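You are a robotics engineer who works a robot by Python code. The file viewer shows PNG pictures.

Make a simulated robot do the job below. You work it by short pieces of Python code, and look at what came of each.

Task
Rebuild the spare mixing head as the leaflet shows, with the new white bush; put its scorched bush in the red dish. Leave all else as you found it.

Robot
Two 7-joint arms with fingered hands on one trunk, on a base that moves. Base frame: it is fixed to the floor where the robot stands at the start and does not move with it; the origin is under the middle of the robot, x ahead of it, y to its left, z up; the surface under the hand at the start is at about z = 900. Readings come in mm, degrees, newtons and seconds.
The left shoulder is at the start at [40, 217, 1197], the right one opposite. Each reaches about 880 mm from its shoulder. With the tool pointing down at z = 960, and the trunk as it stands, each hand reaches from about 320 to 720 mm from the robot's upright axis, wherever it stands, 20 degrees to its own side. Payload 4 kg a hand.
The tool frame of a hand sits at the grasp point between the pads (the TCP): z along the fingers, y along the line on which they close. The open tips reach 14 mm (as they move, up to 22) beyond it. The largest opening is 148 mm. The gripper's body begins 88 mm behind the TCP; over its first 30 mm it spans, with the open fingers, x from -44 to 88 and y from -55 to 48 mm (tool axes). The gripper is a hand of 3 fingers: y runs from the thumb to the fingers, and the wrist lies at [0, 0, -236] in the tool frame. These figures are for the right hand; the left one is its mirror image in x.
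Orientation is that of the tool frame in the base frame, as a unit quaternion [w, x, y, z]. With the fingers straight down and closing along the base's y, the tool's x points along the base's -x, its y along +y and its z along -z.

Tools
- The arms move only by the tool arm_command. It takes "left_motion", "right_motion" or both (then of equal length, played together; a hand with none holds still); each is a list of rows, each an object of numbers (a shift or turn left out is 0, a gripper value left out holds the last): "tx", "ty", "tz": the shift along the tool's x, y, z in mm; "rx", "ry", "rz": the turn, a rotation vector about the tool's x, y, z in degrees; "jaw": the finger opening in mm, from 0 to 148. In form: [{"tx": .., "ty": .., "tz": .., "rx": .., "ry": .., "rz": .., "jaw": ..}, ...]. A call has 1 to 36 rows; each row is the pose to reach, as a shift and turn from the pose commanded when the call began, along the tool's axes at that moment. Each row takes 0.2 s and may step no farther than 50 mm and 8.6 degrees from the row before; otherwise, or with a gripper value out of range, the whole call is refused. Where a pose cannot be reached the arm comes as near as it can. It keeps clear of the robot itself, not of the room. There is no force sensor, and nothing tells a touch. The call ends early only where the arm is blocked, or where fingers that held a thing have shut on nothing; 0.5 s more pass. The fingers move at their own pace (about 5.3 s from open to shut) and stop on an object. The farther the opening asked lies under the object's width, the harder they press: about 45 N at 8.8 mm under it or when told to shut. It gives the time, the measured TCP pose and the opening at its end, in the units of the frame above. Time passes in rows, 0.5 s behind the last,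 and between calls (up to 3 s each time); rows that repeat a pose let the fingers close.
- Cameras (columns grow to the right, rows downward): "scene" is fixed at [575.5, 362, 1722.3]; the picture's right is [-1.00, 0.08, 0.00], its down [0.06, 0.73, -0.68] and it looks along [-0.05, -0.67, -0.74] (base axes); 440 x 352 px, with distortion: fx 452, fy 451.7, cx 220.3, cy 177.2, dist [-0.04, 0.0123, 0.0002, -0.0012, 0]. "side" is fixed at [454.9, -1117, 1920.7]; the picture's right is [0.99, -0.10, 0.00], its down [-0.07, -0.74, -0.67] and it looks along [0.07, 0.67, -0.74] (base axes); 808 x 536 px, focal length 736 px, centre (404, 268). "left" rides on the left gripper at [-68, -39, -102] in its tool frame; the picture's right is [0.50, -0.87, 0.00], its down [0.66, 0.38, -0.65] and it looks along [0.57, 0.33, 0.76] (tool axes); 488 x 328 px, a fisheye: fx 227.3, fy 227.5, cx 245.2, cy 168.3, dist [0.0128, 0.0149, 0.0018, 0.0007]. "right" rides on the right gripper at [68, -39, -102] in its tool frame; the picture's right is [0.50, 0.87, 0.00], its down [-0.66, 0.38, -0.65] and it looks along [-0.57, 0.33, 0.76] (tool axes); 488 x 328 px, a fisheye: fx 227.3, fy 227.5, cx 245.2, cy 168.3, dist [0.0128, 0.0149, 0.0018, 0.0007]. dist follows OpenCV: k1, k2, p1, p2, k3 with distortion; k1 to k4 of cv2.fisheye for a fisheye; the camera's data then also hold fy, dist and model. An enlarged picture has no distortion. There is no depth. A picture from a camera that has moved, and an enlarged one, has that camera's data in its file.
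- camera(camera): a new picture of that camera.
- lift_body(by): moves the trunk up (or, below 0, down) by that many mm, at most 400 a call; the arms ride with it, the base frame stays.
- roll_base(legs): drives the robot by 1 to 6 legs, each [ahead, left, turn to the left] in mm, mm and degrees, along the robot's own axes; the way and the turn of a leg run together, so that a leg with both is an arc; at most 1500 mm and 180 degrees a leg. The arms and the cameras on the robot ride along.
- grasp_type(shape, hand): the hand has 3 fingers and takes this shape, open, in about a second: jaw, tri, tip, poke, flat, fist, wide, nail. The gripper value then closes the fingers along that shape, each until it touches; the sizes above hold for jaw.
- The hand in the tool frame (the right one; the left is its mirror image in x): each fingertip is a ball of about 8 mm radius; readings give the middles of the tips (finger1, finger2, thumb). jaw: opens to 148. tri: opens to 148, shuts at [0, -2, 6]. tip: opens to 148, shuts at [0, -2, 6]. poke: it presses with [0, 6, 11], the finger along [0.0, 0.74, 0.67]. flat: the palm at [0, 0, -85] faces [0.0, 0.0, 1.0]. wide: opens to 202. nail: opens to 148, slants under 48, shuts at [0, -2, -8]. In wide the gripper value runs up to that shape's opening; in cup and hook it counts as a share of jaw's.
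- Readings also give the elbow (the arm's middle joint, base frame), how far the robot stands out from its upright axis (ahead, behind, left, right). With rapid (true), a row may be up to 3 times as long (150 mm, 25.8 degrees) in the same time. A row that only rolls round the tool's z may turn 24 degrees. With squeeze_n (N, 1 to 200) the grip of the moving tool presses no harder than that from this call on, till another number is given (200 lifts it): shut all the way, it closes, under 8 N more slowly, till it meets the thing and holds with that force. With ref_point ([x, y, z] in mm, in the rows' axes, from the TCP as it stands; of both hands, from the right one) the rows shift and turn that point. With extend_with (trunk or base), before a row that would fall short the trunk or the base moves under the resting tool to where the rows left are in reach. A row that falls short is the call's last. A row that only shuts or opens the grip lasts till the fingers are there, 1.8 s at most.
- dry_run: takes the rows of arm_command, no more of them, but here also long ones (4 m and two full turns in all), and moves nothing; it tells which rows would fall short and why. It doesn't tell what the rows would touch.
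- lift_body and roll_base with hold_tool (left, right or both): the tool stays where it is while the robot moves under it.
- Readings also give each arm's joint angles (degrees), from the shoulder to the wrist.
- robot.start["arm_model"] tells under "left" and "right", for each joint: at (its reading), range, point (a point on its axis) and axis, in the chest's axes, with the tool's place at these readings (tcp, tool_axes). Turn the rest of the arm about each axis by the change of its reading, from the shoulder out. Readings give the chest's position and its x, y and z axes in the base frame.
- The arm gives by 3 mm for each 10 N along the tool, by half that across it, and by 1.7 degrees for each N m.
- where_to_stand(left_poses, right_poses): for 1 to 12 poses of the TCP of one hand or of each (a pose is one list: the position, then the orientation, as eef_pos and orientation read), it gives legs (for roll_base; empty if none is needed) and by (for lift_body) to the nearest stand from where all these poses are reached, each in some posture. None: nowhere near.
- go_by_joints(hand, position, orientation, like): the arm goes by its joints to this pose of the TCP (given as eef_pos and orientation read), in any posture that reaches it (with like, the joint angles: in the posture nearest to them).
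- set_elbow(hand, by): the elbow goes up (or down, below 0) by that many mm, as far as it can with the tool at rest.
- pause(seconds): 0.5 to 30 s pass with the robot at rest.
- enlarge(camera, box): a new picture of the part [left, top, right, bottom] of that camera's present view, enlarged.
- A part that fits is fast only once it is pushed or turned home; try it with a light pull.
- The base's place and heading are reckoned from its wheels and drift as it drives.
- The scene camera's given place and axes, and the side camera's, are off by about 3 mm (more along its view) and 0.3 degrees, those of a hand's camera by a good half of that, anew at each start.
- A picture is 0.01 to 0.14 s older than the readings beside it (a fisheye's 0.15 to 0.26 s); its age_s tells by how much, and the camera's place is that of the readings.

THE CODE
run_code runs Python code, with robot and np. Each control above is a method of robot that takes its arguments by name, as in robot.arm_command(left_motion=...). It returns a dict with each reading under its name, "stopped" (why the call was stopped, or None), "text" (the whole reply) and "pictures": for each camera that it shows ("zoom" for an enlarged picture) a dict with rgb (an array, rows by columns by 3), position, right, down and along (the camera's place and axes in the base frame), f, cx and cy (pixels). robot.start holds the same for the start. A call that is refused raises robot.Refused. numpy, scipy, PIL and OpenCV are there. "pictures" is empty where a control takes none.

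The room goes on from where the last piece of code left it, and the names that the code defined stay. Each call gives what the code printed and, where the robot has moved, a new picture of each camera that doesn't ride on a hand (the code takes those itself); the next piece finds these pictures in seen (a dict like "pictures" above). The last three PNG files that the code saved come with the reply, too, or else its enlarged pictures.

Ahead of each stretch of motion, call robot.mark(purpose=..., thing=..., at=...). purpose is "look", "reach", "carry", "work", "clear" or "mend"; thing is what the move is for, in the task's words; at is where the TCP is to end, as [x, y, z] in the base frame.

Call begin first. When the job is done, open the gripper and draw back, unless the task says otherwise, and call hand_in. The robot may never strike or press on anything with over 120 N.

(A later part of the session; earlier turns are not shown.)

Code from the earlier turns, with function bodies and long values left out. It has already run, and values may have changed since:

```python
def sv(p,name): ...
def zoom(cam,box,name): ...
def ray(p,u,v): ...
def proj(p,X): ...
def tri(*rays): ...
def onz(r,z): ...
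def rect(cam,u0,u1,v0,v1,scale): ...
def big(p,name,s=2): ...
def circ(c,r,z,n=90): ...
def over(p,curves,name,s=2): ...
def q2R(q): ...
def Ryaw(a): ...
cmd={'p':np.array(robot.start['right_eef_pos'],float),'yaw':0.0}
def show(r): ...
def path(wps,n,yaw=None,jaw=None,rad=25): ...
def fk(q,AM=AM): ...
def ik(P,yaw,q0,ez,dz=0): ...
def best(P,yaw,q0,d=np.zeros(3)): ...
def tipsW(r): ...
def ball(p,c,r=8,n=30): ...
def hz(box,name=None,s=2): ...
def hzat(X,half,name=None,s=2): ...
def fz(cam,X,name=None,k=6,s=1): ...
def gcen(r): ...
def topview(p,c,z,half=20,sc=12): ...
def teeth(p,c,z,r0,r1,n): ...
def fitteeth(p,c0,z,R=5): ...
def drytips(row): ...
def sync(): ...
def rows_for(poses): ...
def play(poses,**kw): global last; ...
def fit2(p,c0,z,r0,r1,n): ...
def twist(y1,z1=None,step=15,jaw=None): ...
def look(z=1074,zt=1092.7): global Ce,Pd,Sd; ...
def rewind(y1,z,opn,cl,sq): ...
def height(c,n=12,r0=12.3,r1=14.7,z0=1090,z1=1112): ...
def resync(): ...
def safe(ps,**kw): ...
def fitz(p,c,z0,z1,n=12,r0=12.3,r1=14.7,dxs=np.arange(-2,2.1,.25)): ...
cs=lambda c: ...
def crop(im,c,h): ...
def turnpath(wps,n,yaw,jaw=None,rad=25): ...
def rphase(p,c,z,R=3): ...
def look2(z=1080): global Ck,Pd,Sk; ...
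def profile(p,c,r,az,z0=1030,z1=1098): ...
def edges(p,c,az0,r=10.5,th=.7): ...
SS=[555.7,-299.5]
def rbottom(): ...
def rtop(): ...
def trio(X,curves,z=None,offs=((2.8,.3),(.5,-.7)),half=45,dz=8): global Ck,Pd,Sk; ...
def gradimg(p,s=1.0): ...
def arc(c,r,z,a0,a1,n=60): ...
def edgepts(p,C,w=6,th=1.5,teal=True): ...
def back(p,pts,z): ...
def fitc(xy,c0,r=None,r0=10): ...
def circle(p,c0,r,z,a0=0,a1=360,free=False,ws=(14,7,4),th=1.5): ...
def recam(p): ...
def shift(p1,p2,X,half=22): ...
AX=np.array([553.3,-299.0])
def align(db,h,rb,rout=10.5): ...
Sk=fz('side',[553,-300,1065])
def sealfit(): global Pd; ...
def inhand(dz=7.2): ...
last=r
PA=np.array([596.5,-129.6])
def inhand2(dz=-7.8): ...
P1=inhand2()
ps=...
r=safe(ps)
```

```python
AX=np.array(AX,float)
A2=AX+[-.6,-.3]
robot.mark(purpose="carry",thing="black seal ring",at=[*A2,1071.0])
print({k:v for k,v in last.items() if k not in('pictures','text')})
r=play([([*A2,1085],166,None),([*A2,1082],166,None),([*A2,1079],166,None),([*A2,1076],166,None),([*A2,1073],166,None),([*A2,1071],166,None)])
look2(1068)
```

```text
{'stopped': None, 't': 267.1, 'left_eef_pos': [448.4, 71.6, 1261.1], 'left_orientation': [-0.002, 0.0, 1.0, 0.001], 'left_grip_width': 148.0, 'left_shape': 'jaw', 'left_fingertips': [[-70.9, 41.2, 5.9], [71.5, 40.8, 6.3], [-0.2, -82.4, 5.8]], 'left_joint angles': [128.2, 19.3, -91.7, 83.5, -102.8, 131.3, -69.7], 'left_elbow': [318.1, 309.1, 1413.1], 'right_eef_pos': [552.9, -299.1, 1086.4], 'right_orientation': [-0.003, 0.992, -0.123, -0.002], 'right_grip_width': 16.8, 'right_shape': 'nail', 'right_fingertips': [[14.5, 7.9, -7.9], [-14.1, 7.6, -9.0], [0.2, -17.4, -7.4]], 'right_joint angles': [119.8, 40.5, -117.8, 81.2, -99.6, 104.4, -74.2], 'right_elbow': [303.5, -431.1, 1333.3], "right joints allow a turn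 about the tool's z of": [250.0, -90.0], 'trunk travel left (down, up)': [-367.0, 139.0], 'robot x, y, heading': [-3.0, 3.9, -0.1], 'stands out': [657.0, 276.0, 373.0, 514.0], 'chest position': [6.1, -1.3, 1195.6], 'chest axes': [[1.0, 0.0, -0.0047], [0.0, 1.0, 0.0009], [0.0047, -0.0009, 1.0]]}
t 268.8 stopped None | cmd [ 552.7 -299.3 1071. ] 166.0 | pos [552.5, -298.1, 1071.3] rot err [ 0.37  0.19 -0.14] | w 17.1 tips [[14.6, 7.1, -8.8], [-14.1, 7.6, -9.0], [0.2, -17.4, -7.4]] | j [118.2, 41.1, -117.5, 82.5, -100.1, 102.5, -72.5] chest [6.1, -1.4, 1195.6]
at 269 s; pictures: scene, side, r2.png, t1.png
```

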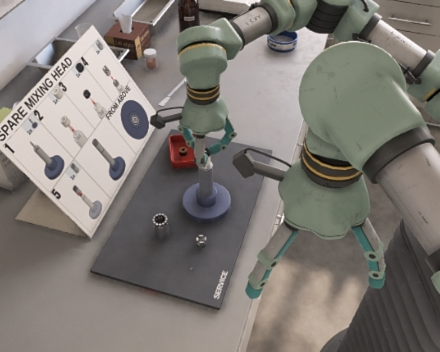

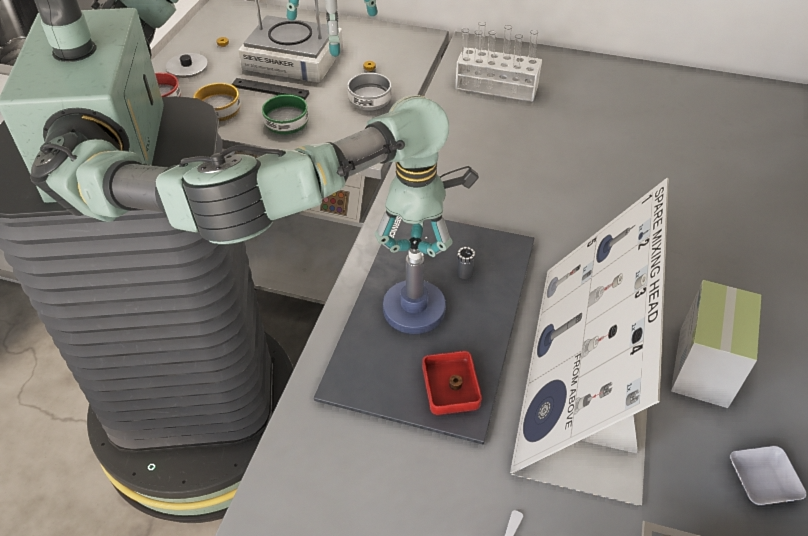

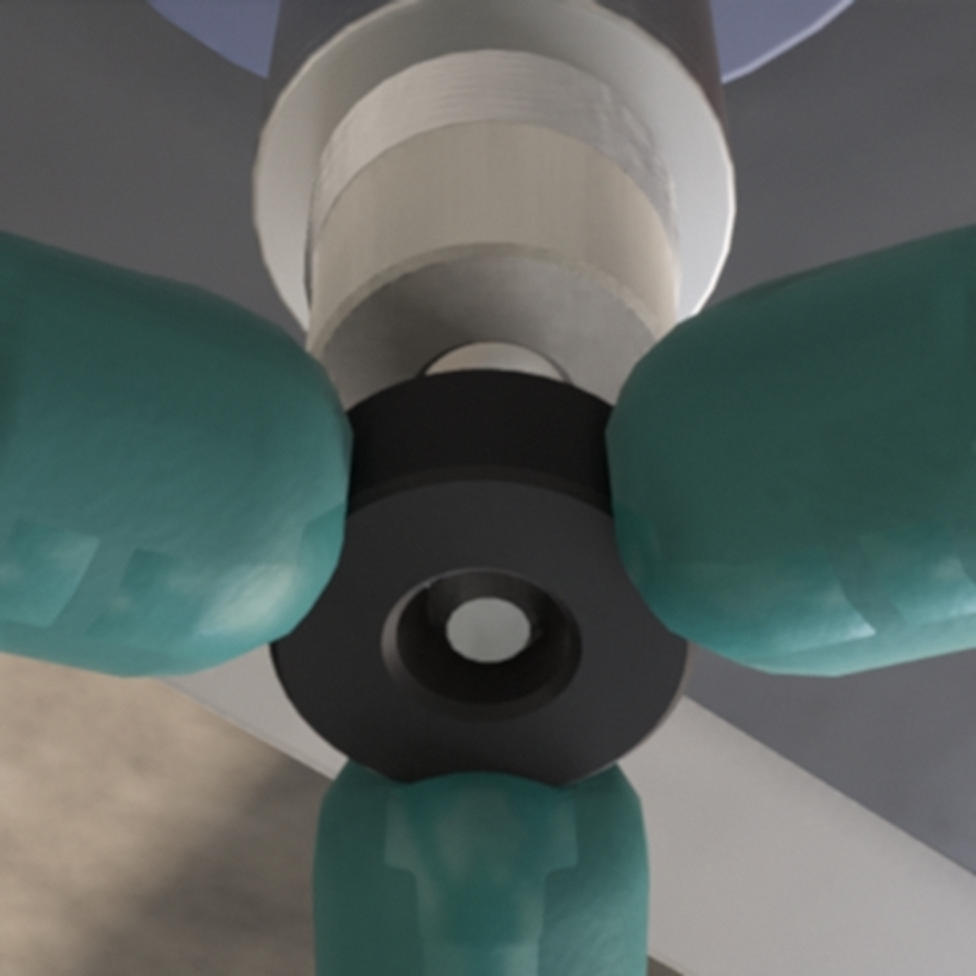

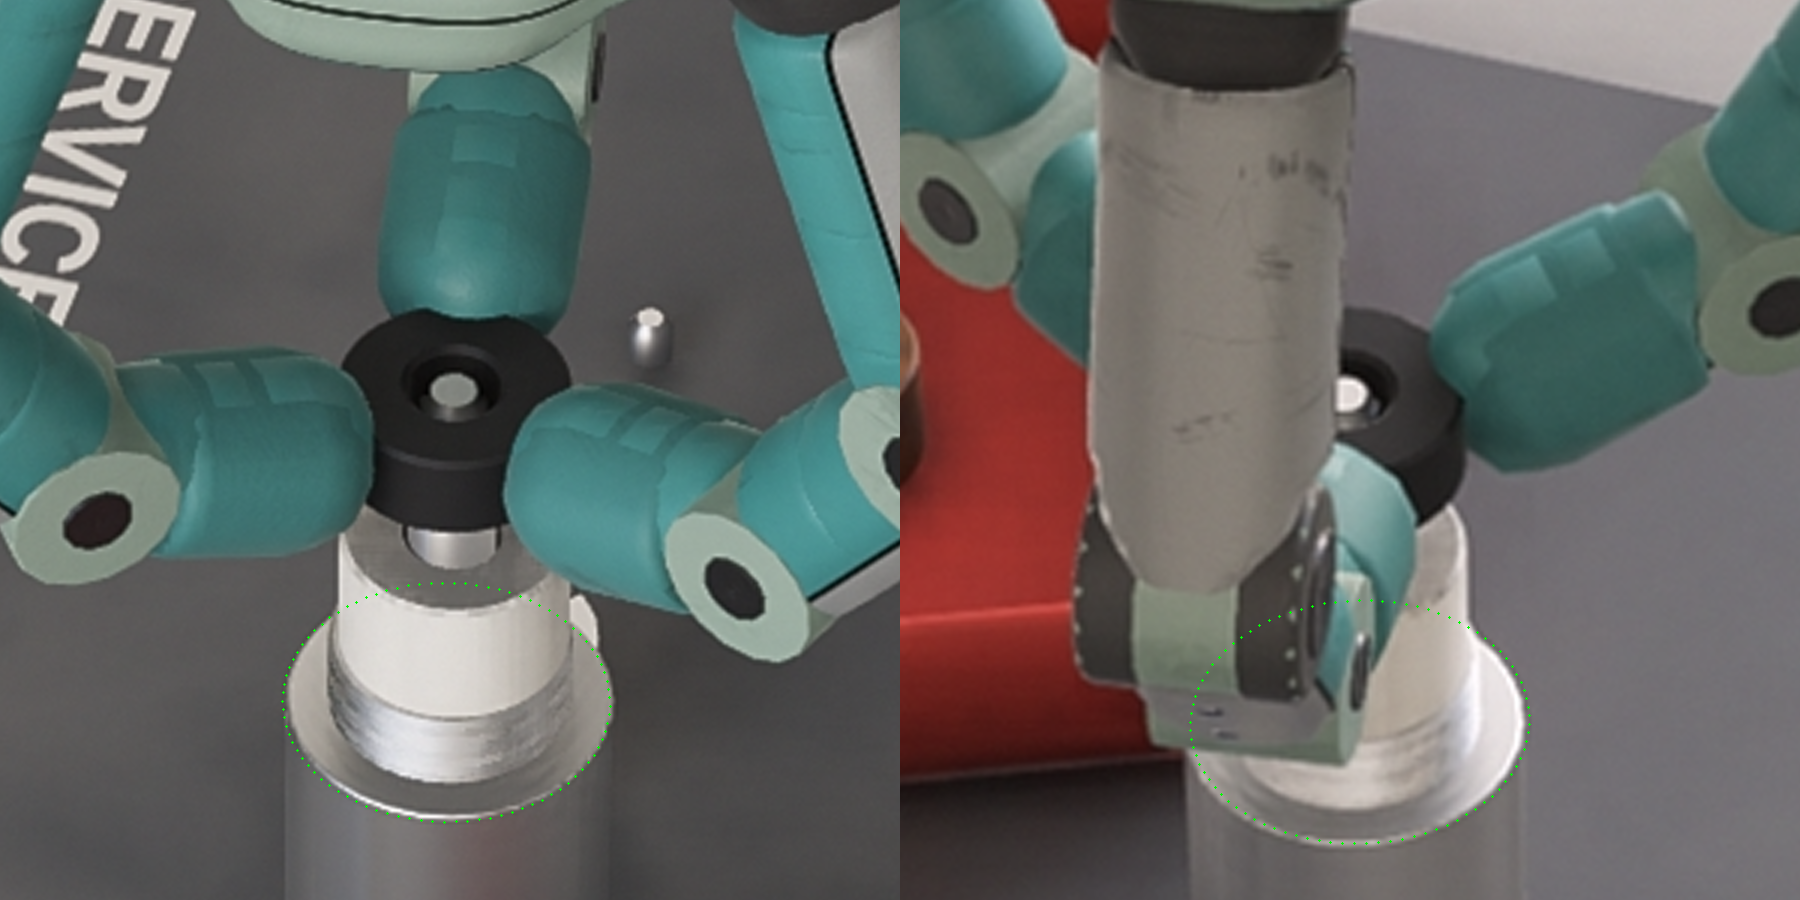

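```python
A2=AX+[-.6,0.0]
robot.mark(purpose="carry",thing="black seal ring",at=[*A2,1061.5])
r=play([([*A2,1069],166,None),([*A2,1066],166,None),([*A2,1063.5],166,None),([*A2,1062.2],166,None),([*A2,1061.5],166,None)])
look2(1065)
print(edges(Sk,SS,263))
```

```text
t 269.9 stopped None | cmd [ 552.7 -299.  1061.5] 166.0 | pos [552.7, -299.4, 1062.7] rot err [ 0.37  0.19 -0.14] | w 17.1 tips [[14.6, 7.1, -8.8], [-14.1, 7.6, -9.0], [0.2, -17.4, -7.4]] | j [117.3, 41.4, -117.4, 83.1, -100.3, 101.5, -71.7] chest [6.1, -1.3, 1195.6]
[(1034.4, 140), (1035.1, -165), (1036.0, 8), (1038.5, -8), (1039.4, 146), (1040.5, 12), (1042.5, -8), (1043.4, 7), (1045.4, -16), (1046.5, 15), (1047.5, -71), (1048.3, 86), (1061.2, -32), (1062.4, -134), (1063.4, 10), (1064.2, -72), (1072.4, 22), (1073.5, -36), (1078.9, 89), (1080.1, 48), (1081.0, -8), (1081.8, 21), (1084.0, -9), (1085.0, 15), (1086.5, 16), (1088.6, -51), (1090.7, -22), (1091.9, -22), (1092.8, 11), (1094.4, 12)]
at 270 s; pictures: scene, side, r2.png, t1.png
```

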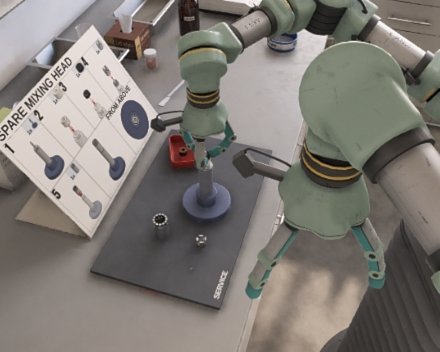

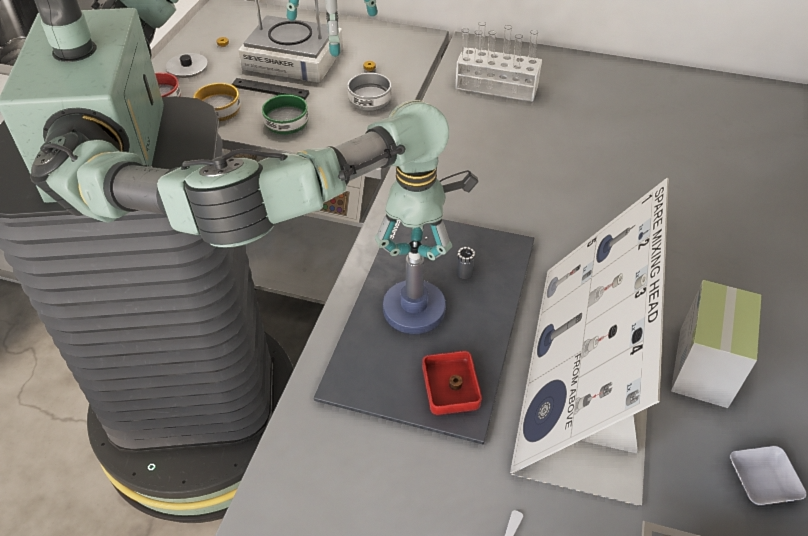

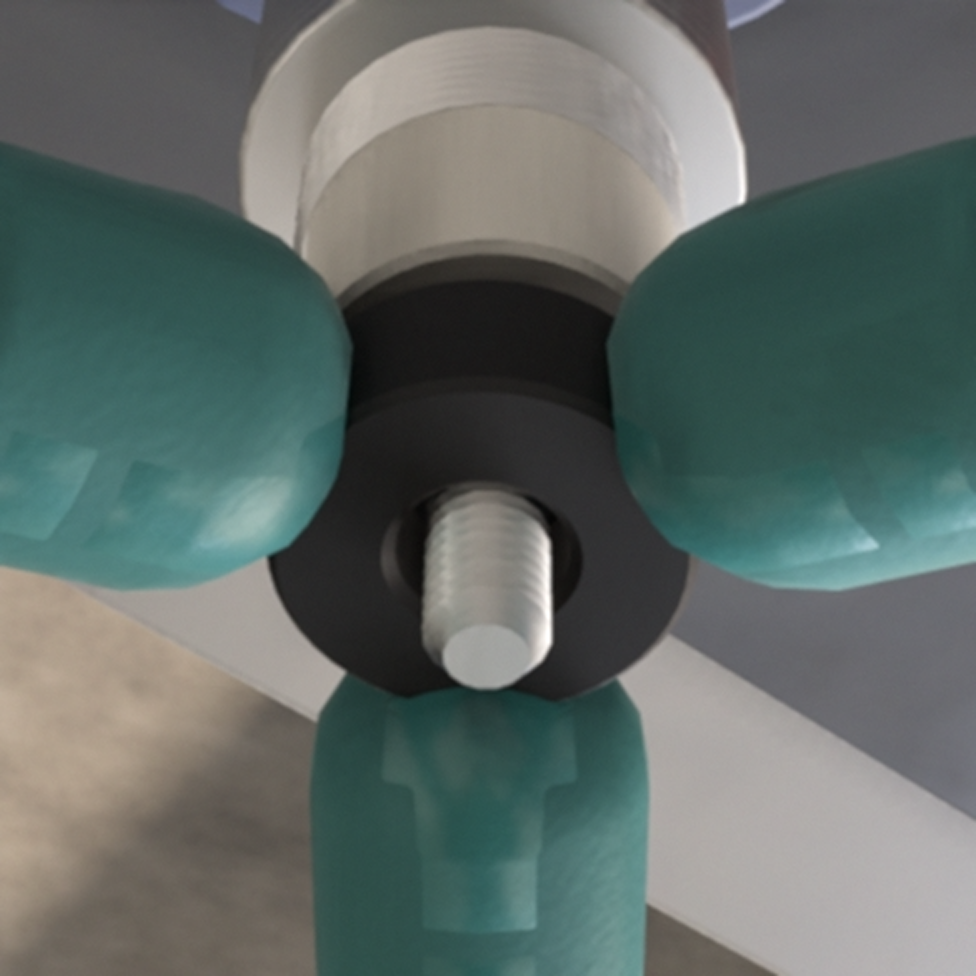

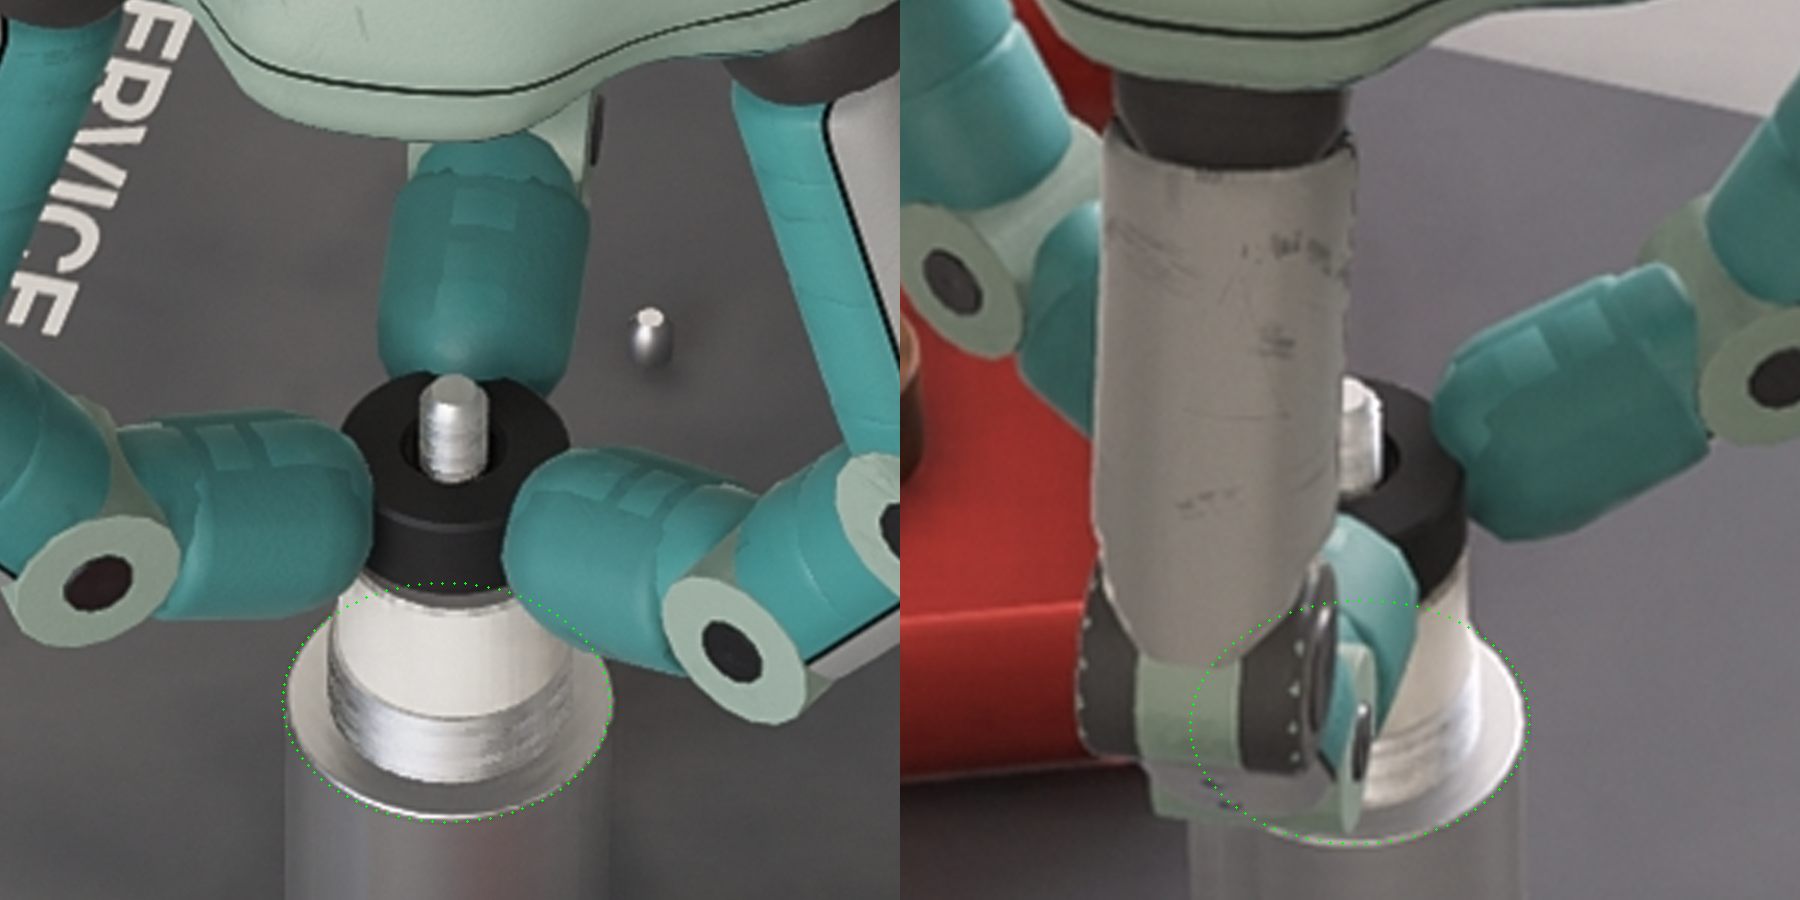

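```python
look2(1065)
print(edges(Sk,SS,263))
```

```text
[(1034.4, 140), (1035.1, -165), (1036.0, 8), (1038.5, -8), (1039.4, 146), (1040.4, 12), (1042.5, -8), (1045.4, -15), (1046.5, 15), (1047.5, -72), (1048.3, 86), (1061.2, -32), (1062.4, -134), (1063.4, 11), (1064.2, -72), (1072.4, 23), (1073.5, -37), (1078.9, 89), (1080.1, 49), (1081.0, -9), (1081.8, 21), (1083.9, -10), (1085.0, 15), (1086.4, 16), (1088.6, -51), (1090.8, -21), (1091.9, -23), (1092.8, 11), (1094.4, 12)]
at 270 s; pictures: r2.png, t1.png
```

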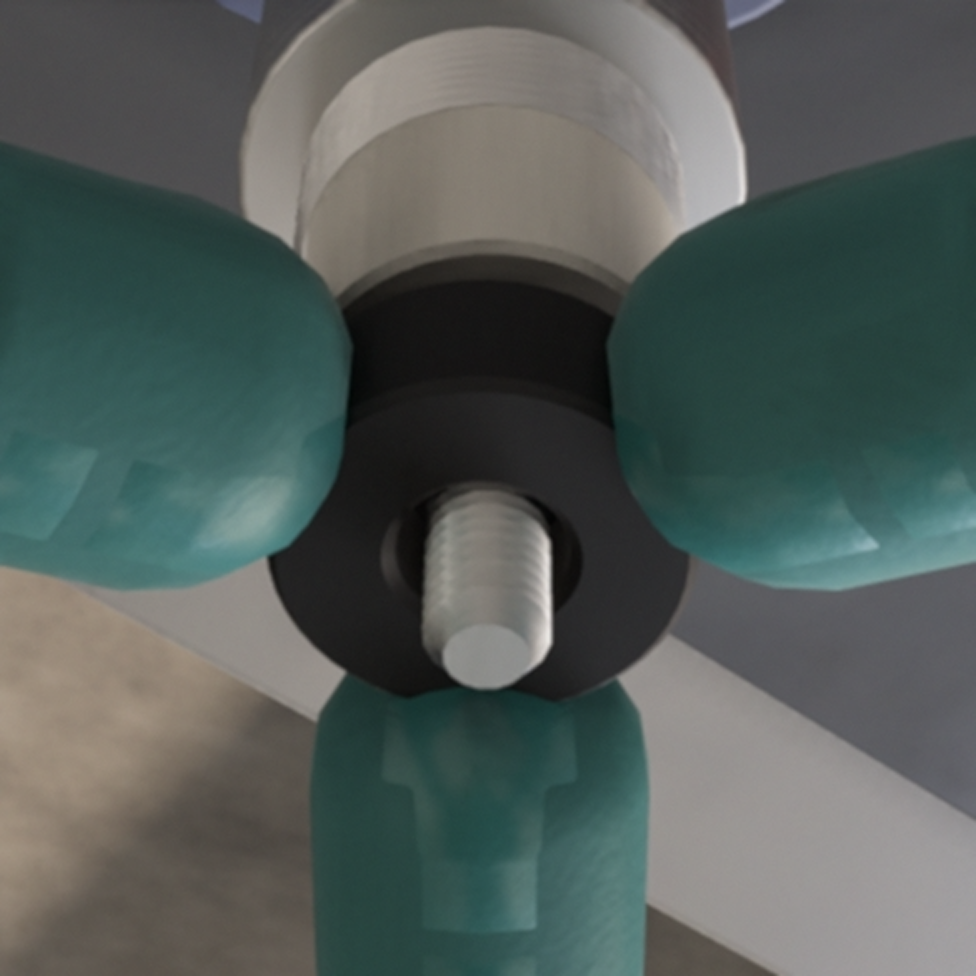

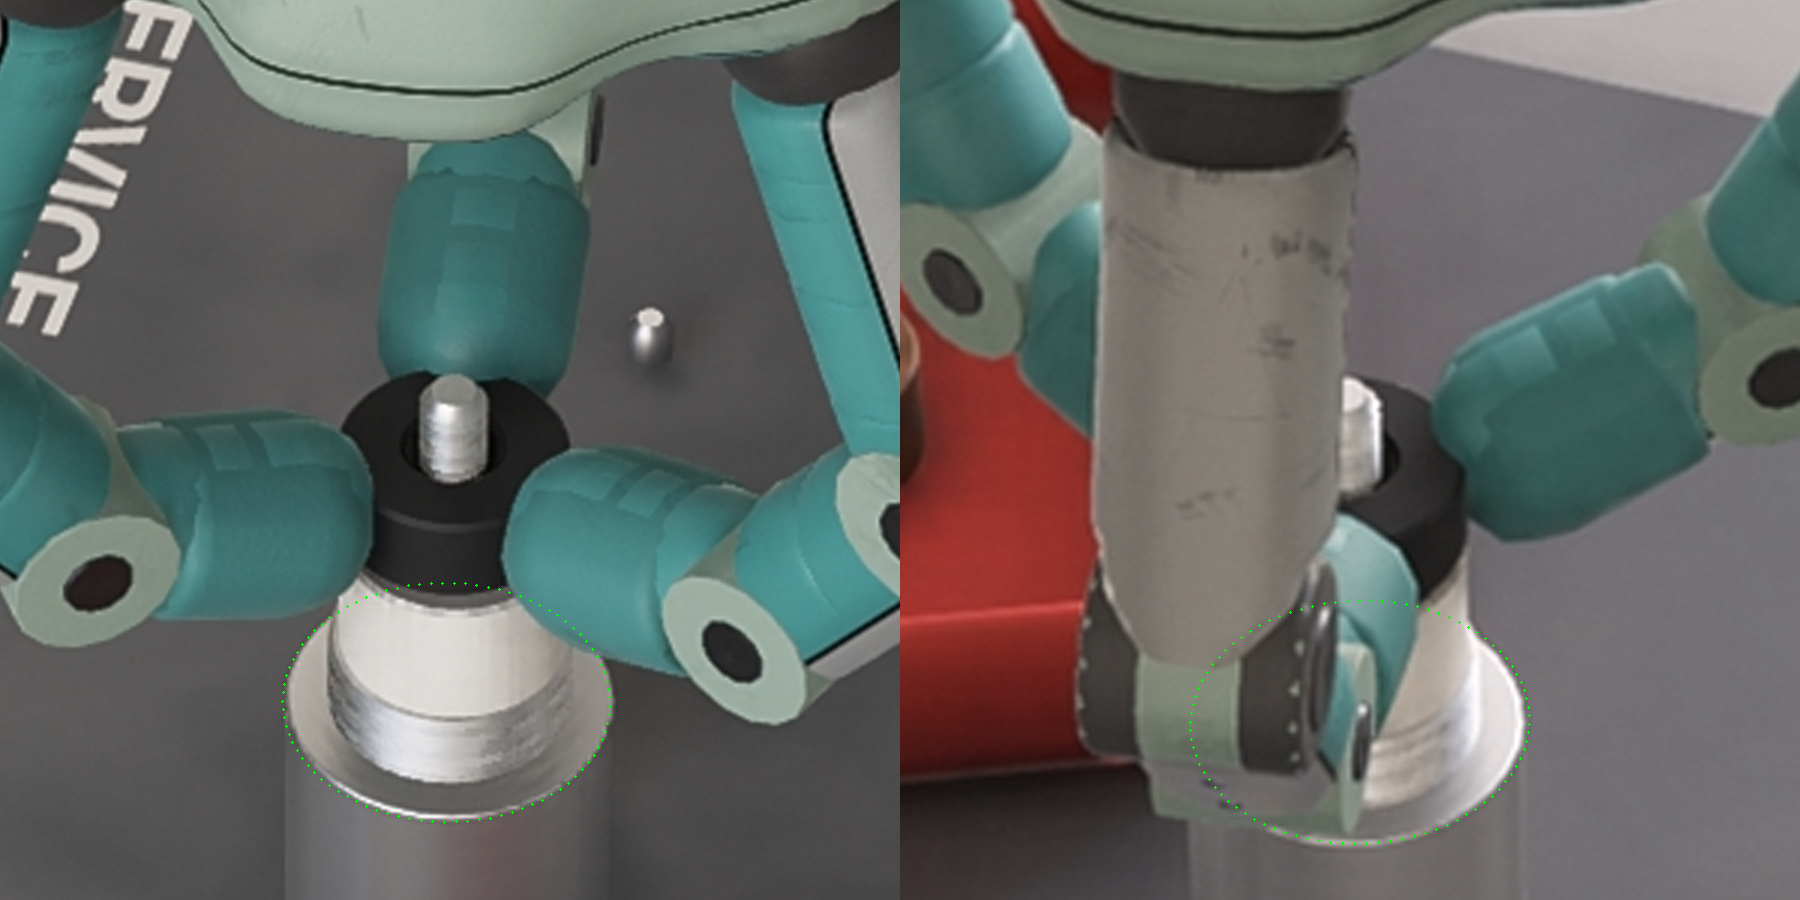

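```python
robot.mark(purpose="carry",thing="black seal ring",at=[*A2,1059.0])
r=play([([*A2,1060.3],166,None),([*A2,1059.4],166,None),([*A2,1059.0],166,None)])
look2(1065)
print(edges(Sk,SS,263))
```

```text
t 270.5 stopped None | cmd [ 552.7 -299.  1059. ] 166.0 | pos [553.4, -298.9, 1059.7] rot err [ 0.36  0.07 -0.14] | w 17.5 tips [[13.1, 8.1, -8.9], [-14.1, 7.6, -9.0], [0.1, -16.9, -8.9]] | j [117.1, 41.5, -117.3, 83.3, -100.4, 101.2, -71.4] chest [5.9, -1.3, 1195.6]
[(1034.4, 137), (1035.1, -163), (1036.0, 8), (1038.5, -8), (1039.4, 148), (1040.5, 11), (1042.5, -7), (1043.4, 8), (1045.4, -15), (1046.5, 18), (1047.5, -69), (1048.3, 83), (1061.3, -35), (1062.6, -211), (1063.6, 9), (1070.6, 20), (1071.6, -30), (1077.0, 84), (1078.1, 39), (1080.4, 8), (1081.1, -9), (1081.9, 21), (1083.1, -11), (1083.8, -12), (1084.9, 11), (1086.4, 17), (1088.7, -48), (1090.5, -14), (1092.1, -14)]
at 271 s; pictures: scene, side, r2.png, t1.png
```

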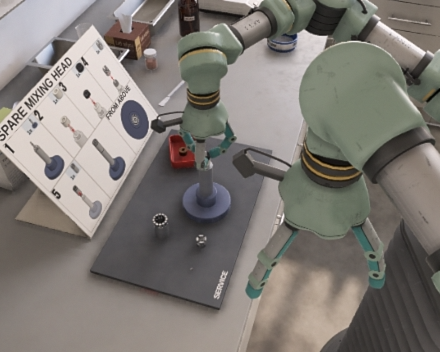

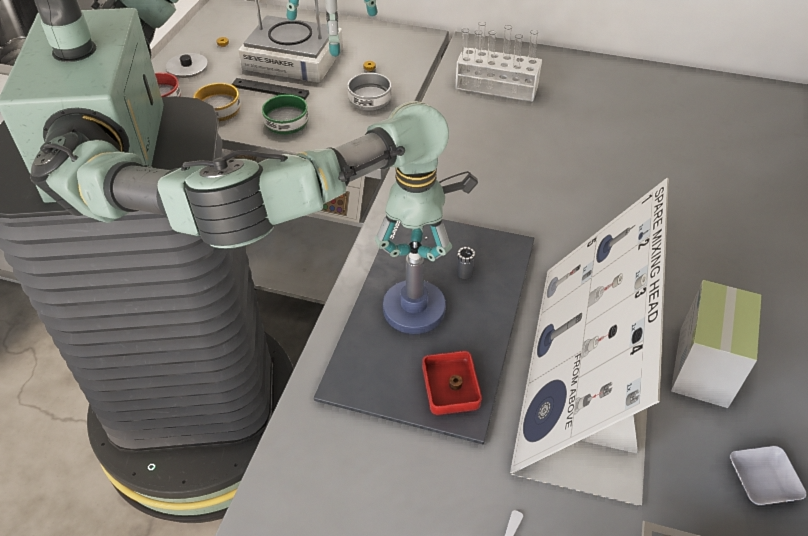

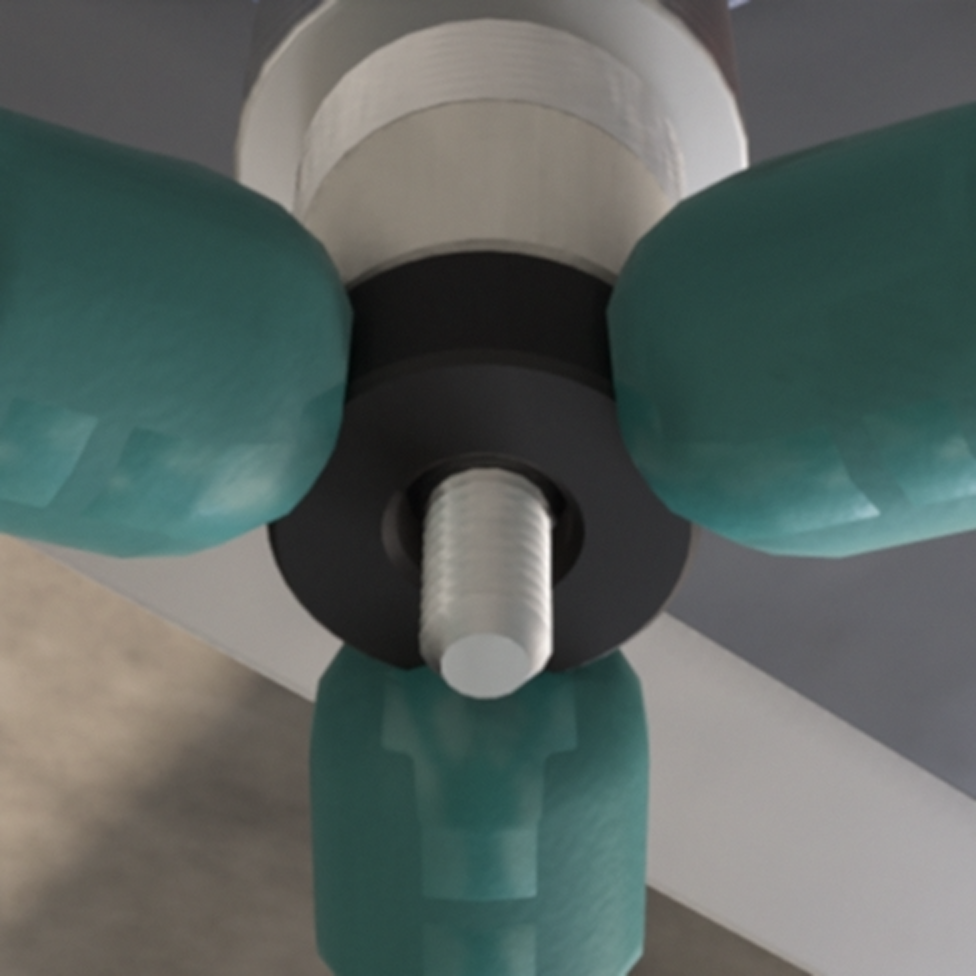

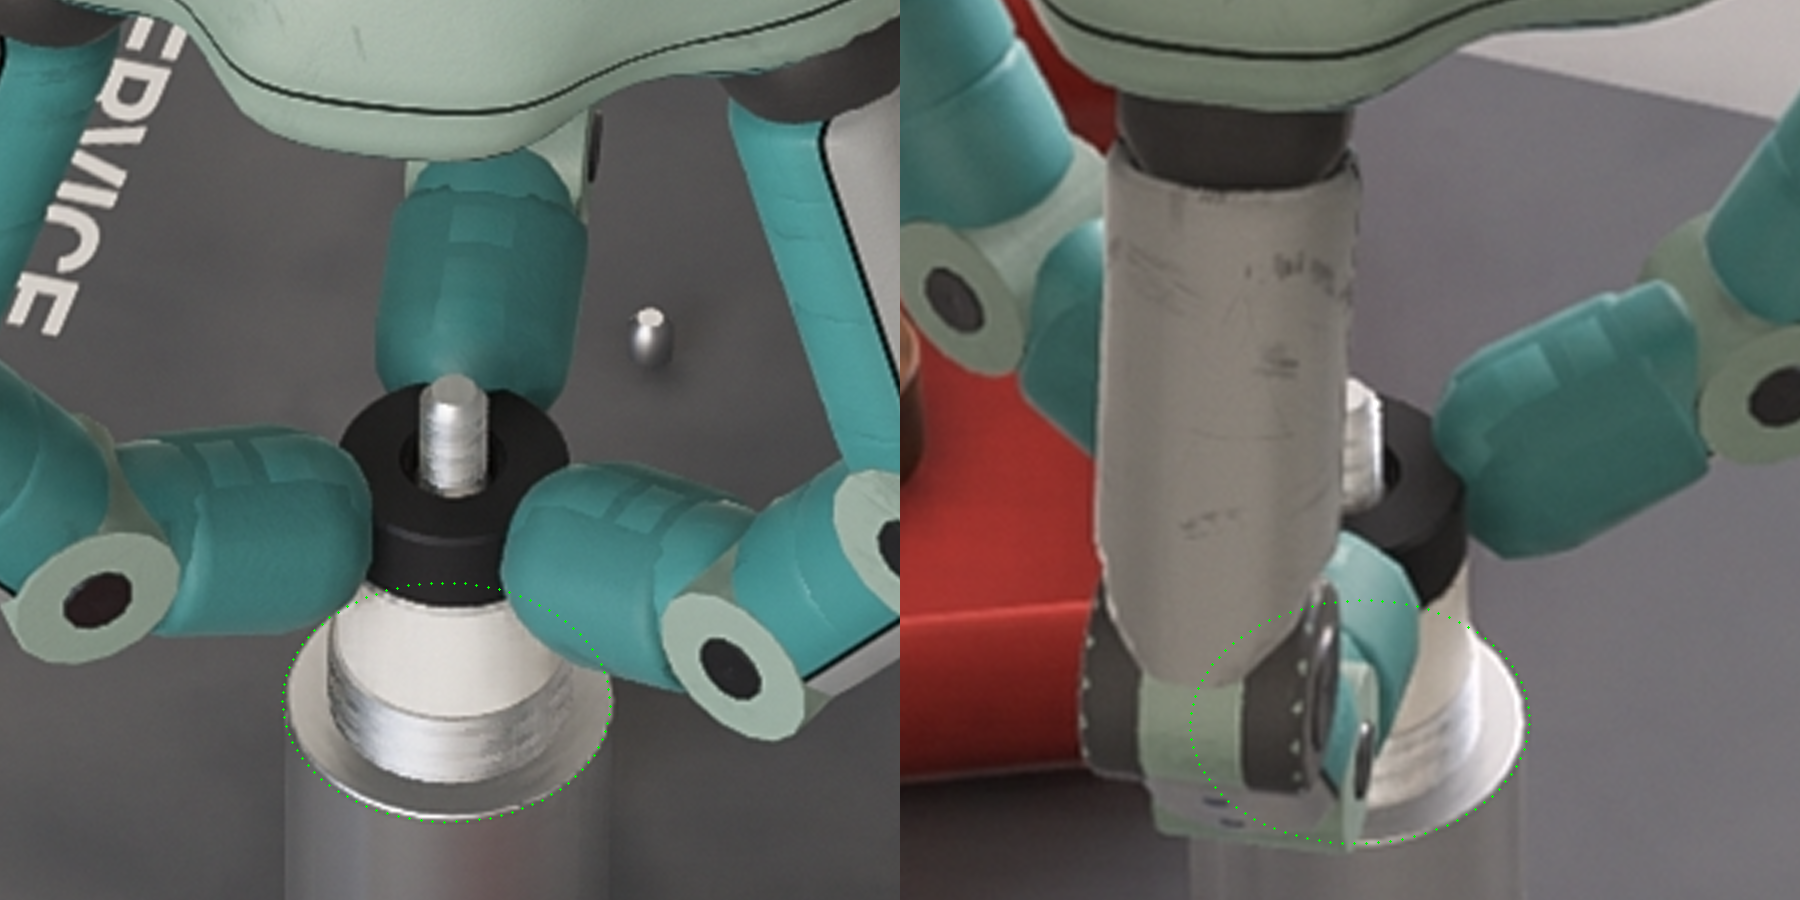

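```python
robot.mark(purpose="clear",thing="black seal ring",at=[*A2,1095])
r=play([([*A2,1059.0],166,34)])
ps=[([*A2,1064],166,36),([*A2,1077],166,38),([*A2,1095],166,40)]
r=play(ps)
robot.mark(purpose="reach",thing="rotor",at=[571.2,-189.8,925])
r=safe(path([[*A2,1112],[571.2,-189.8,1108]],7,yaw=168,jaw=40,rad=15))
r=robot.grasp_type(shape='jaw',hand='right'); last=r; show(r)
look2(1065)
print(edges(Sk,SS,263))
pr=fz('scene',[571.8,-190.5,925],'s2.png',s=2)
print('scene rotor',rphase(pr,[571.8,-190.5],930.5))
```

```text
t 271.7 stopped None | cmd [ 552.7 -299.  1059. ] 166.0 | pos [551.9, -299.2, 1058.1] rot err [ 0.37  0.19 -0.14] | w 33.4 tips [[22.8, 12.3, -8.0], [-22.3, 11.9, -8.1], [-1.0, -25.6, -7.8]] | j [116.9, 41.5, -117.3, 83.3, -100.4, 101.1, -71.3] chest [6.0, -1.3, 1195.6]
t 272.8 stopped None | cmd [ 552.7 -299.  1095. ] 166.0 | pos [552.9, -299.5, 1095.2] rot err [ 0.36  0.07 -0.14] | w 38.8 tips [[23.8, 13.7, -8.0], [-24.3, 13.6, -8.7], [0.3, -26.4, -8.1]] | j [120.7, 40.3, -117.8, 80.9, -99.6, 105.5, -74.9] chest [5.9, -1.1, 1195.6]
t 274.8 stopped None | cmd [ 571.2 -189.8 1108. ] 168.0 | pos [571.2, -189.1, 1107.6] rot err [0.13 0.1  0.18] | w 38.8 tips [[23.8, 13.7, -8.0], [-24.3, 13.6, -8.7], [0.3, -26.4, -8.1]] | j [118.2, 27.0, -113.3, 75.6, -97.2, 105.9, -68.8] chest [6.0, -0.0, 1195.9]
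t 275.7 stopped None | cmd [ 571.2 -189.8 1108. ] 168.0 | pos [570.7, -188.9, 1107.6] rot err [0.13 0.1  0.18] | w 144.1 tips [[69.8, 40.1, 6.3], [-70.2, 40.3, 5.6], [-0.1, -80.6, 5.5]] | j [118.2, 27.1, -113.2, 75.7, -97.2, 105.8, -68.7] chest [6.0, 0.1, 1195.9]
[(1034.4, 137), (1035.1, -147), (1036.0, 8), (1038.5, -8), (1039.4, 138), (1040.4, 10), (1046.6, 8), (1047.5, -69), (1048.3, 89), (1061.2, -20), (1061.8, 8), (1062.6, -226), (1063.6, 9), (1070.5, 22), (1071.6, -32), (1076.9, 90), (1078.2, 48), (1080.1, -8), (1081.7, 17), (1083.1, -13), (1084.8, 14), (1086.5, 10), (1088.7, -49), (1090.6, -18), (1092.3, -34)]
scene rotor (array([ 571.8, -189. ]), (90.0, np.float64(32.3)))
at 276 s; pictures: scene, side, r2.png, t1.png, s2.png
```

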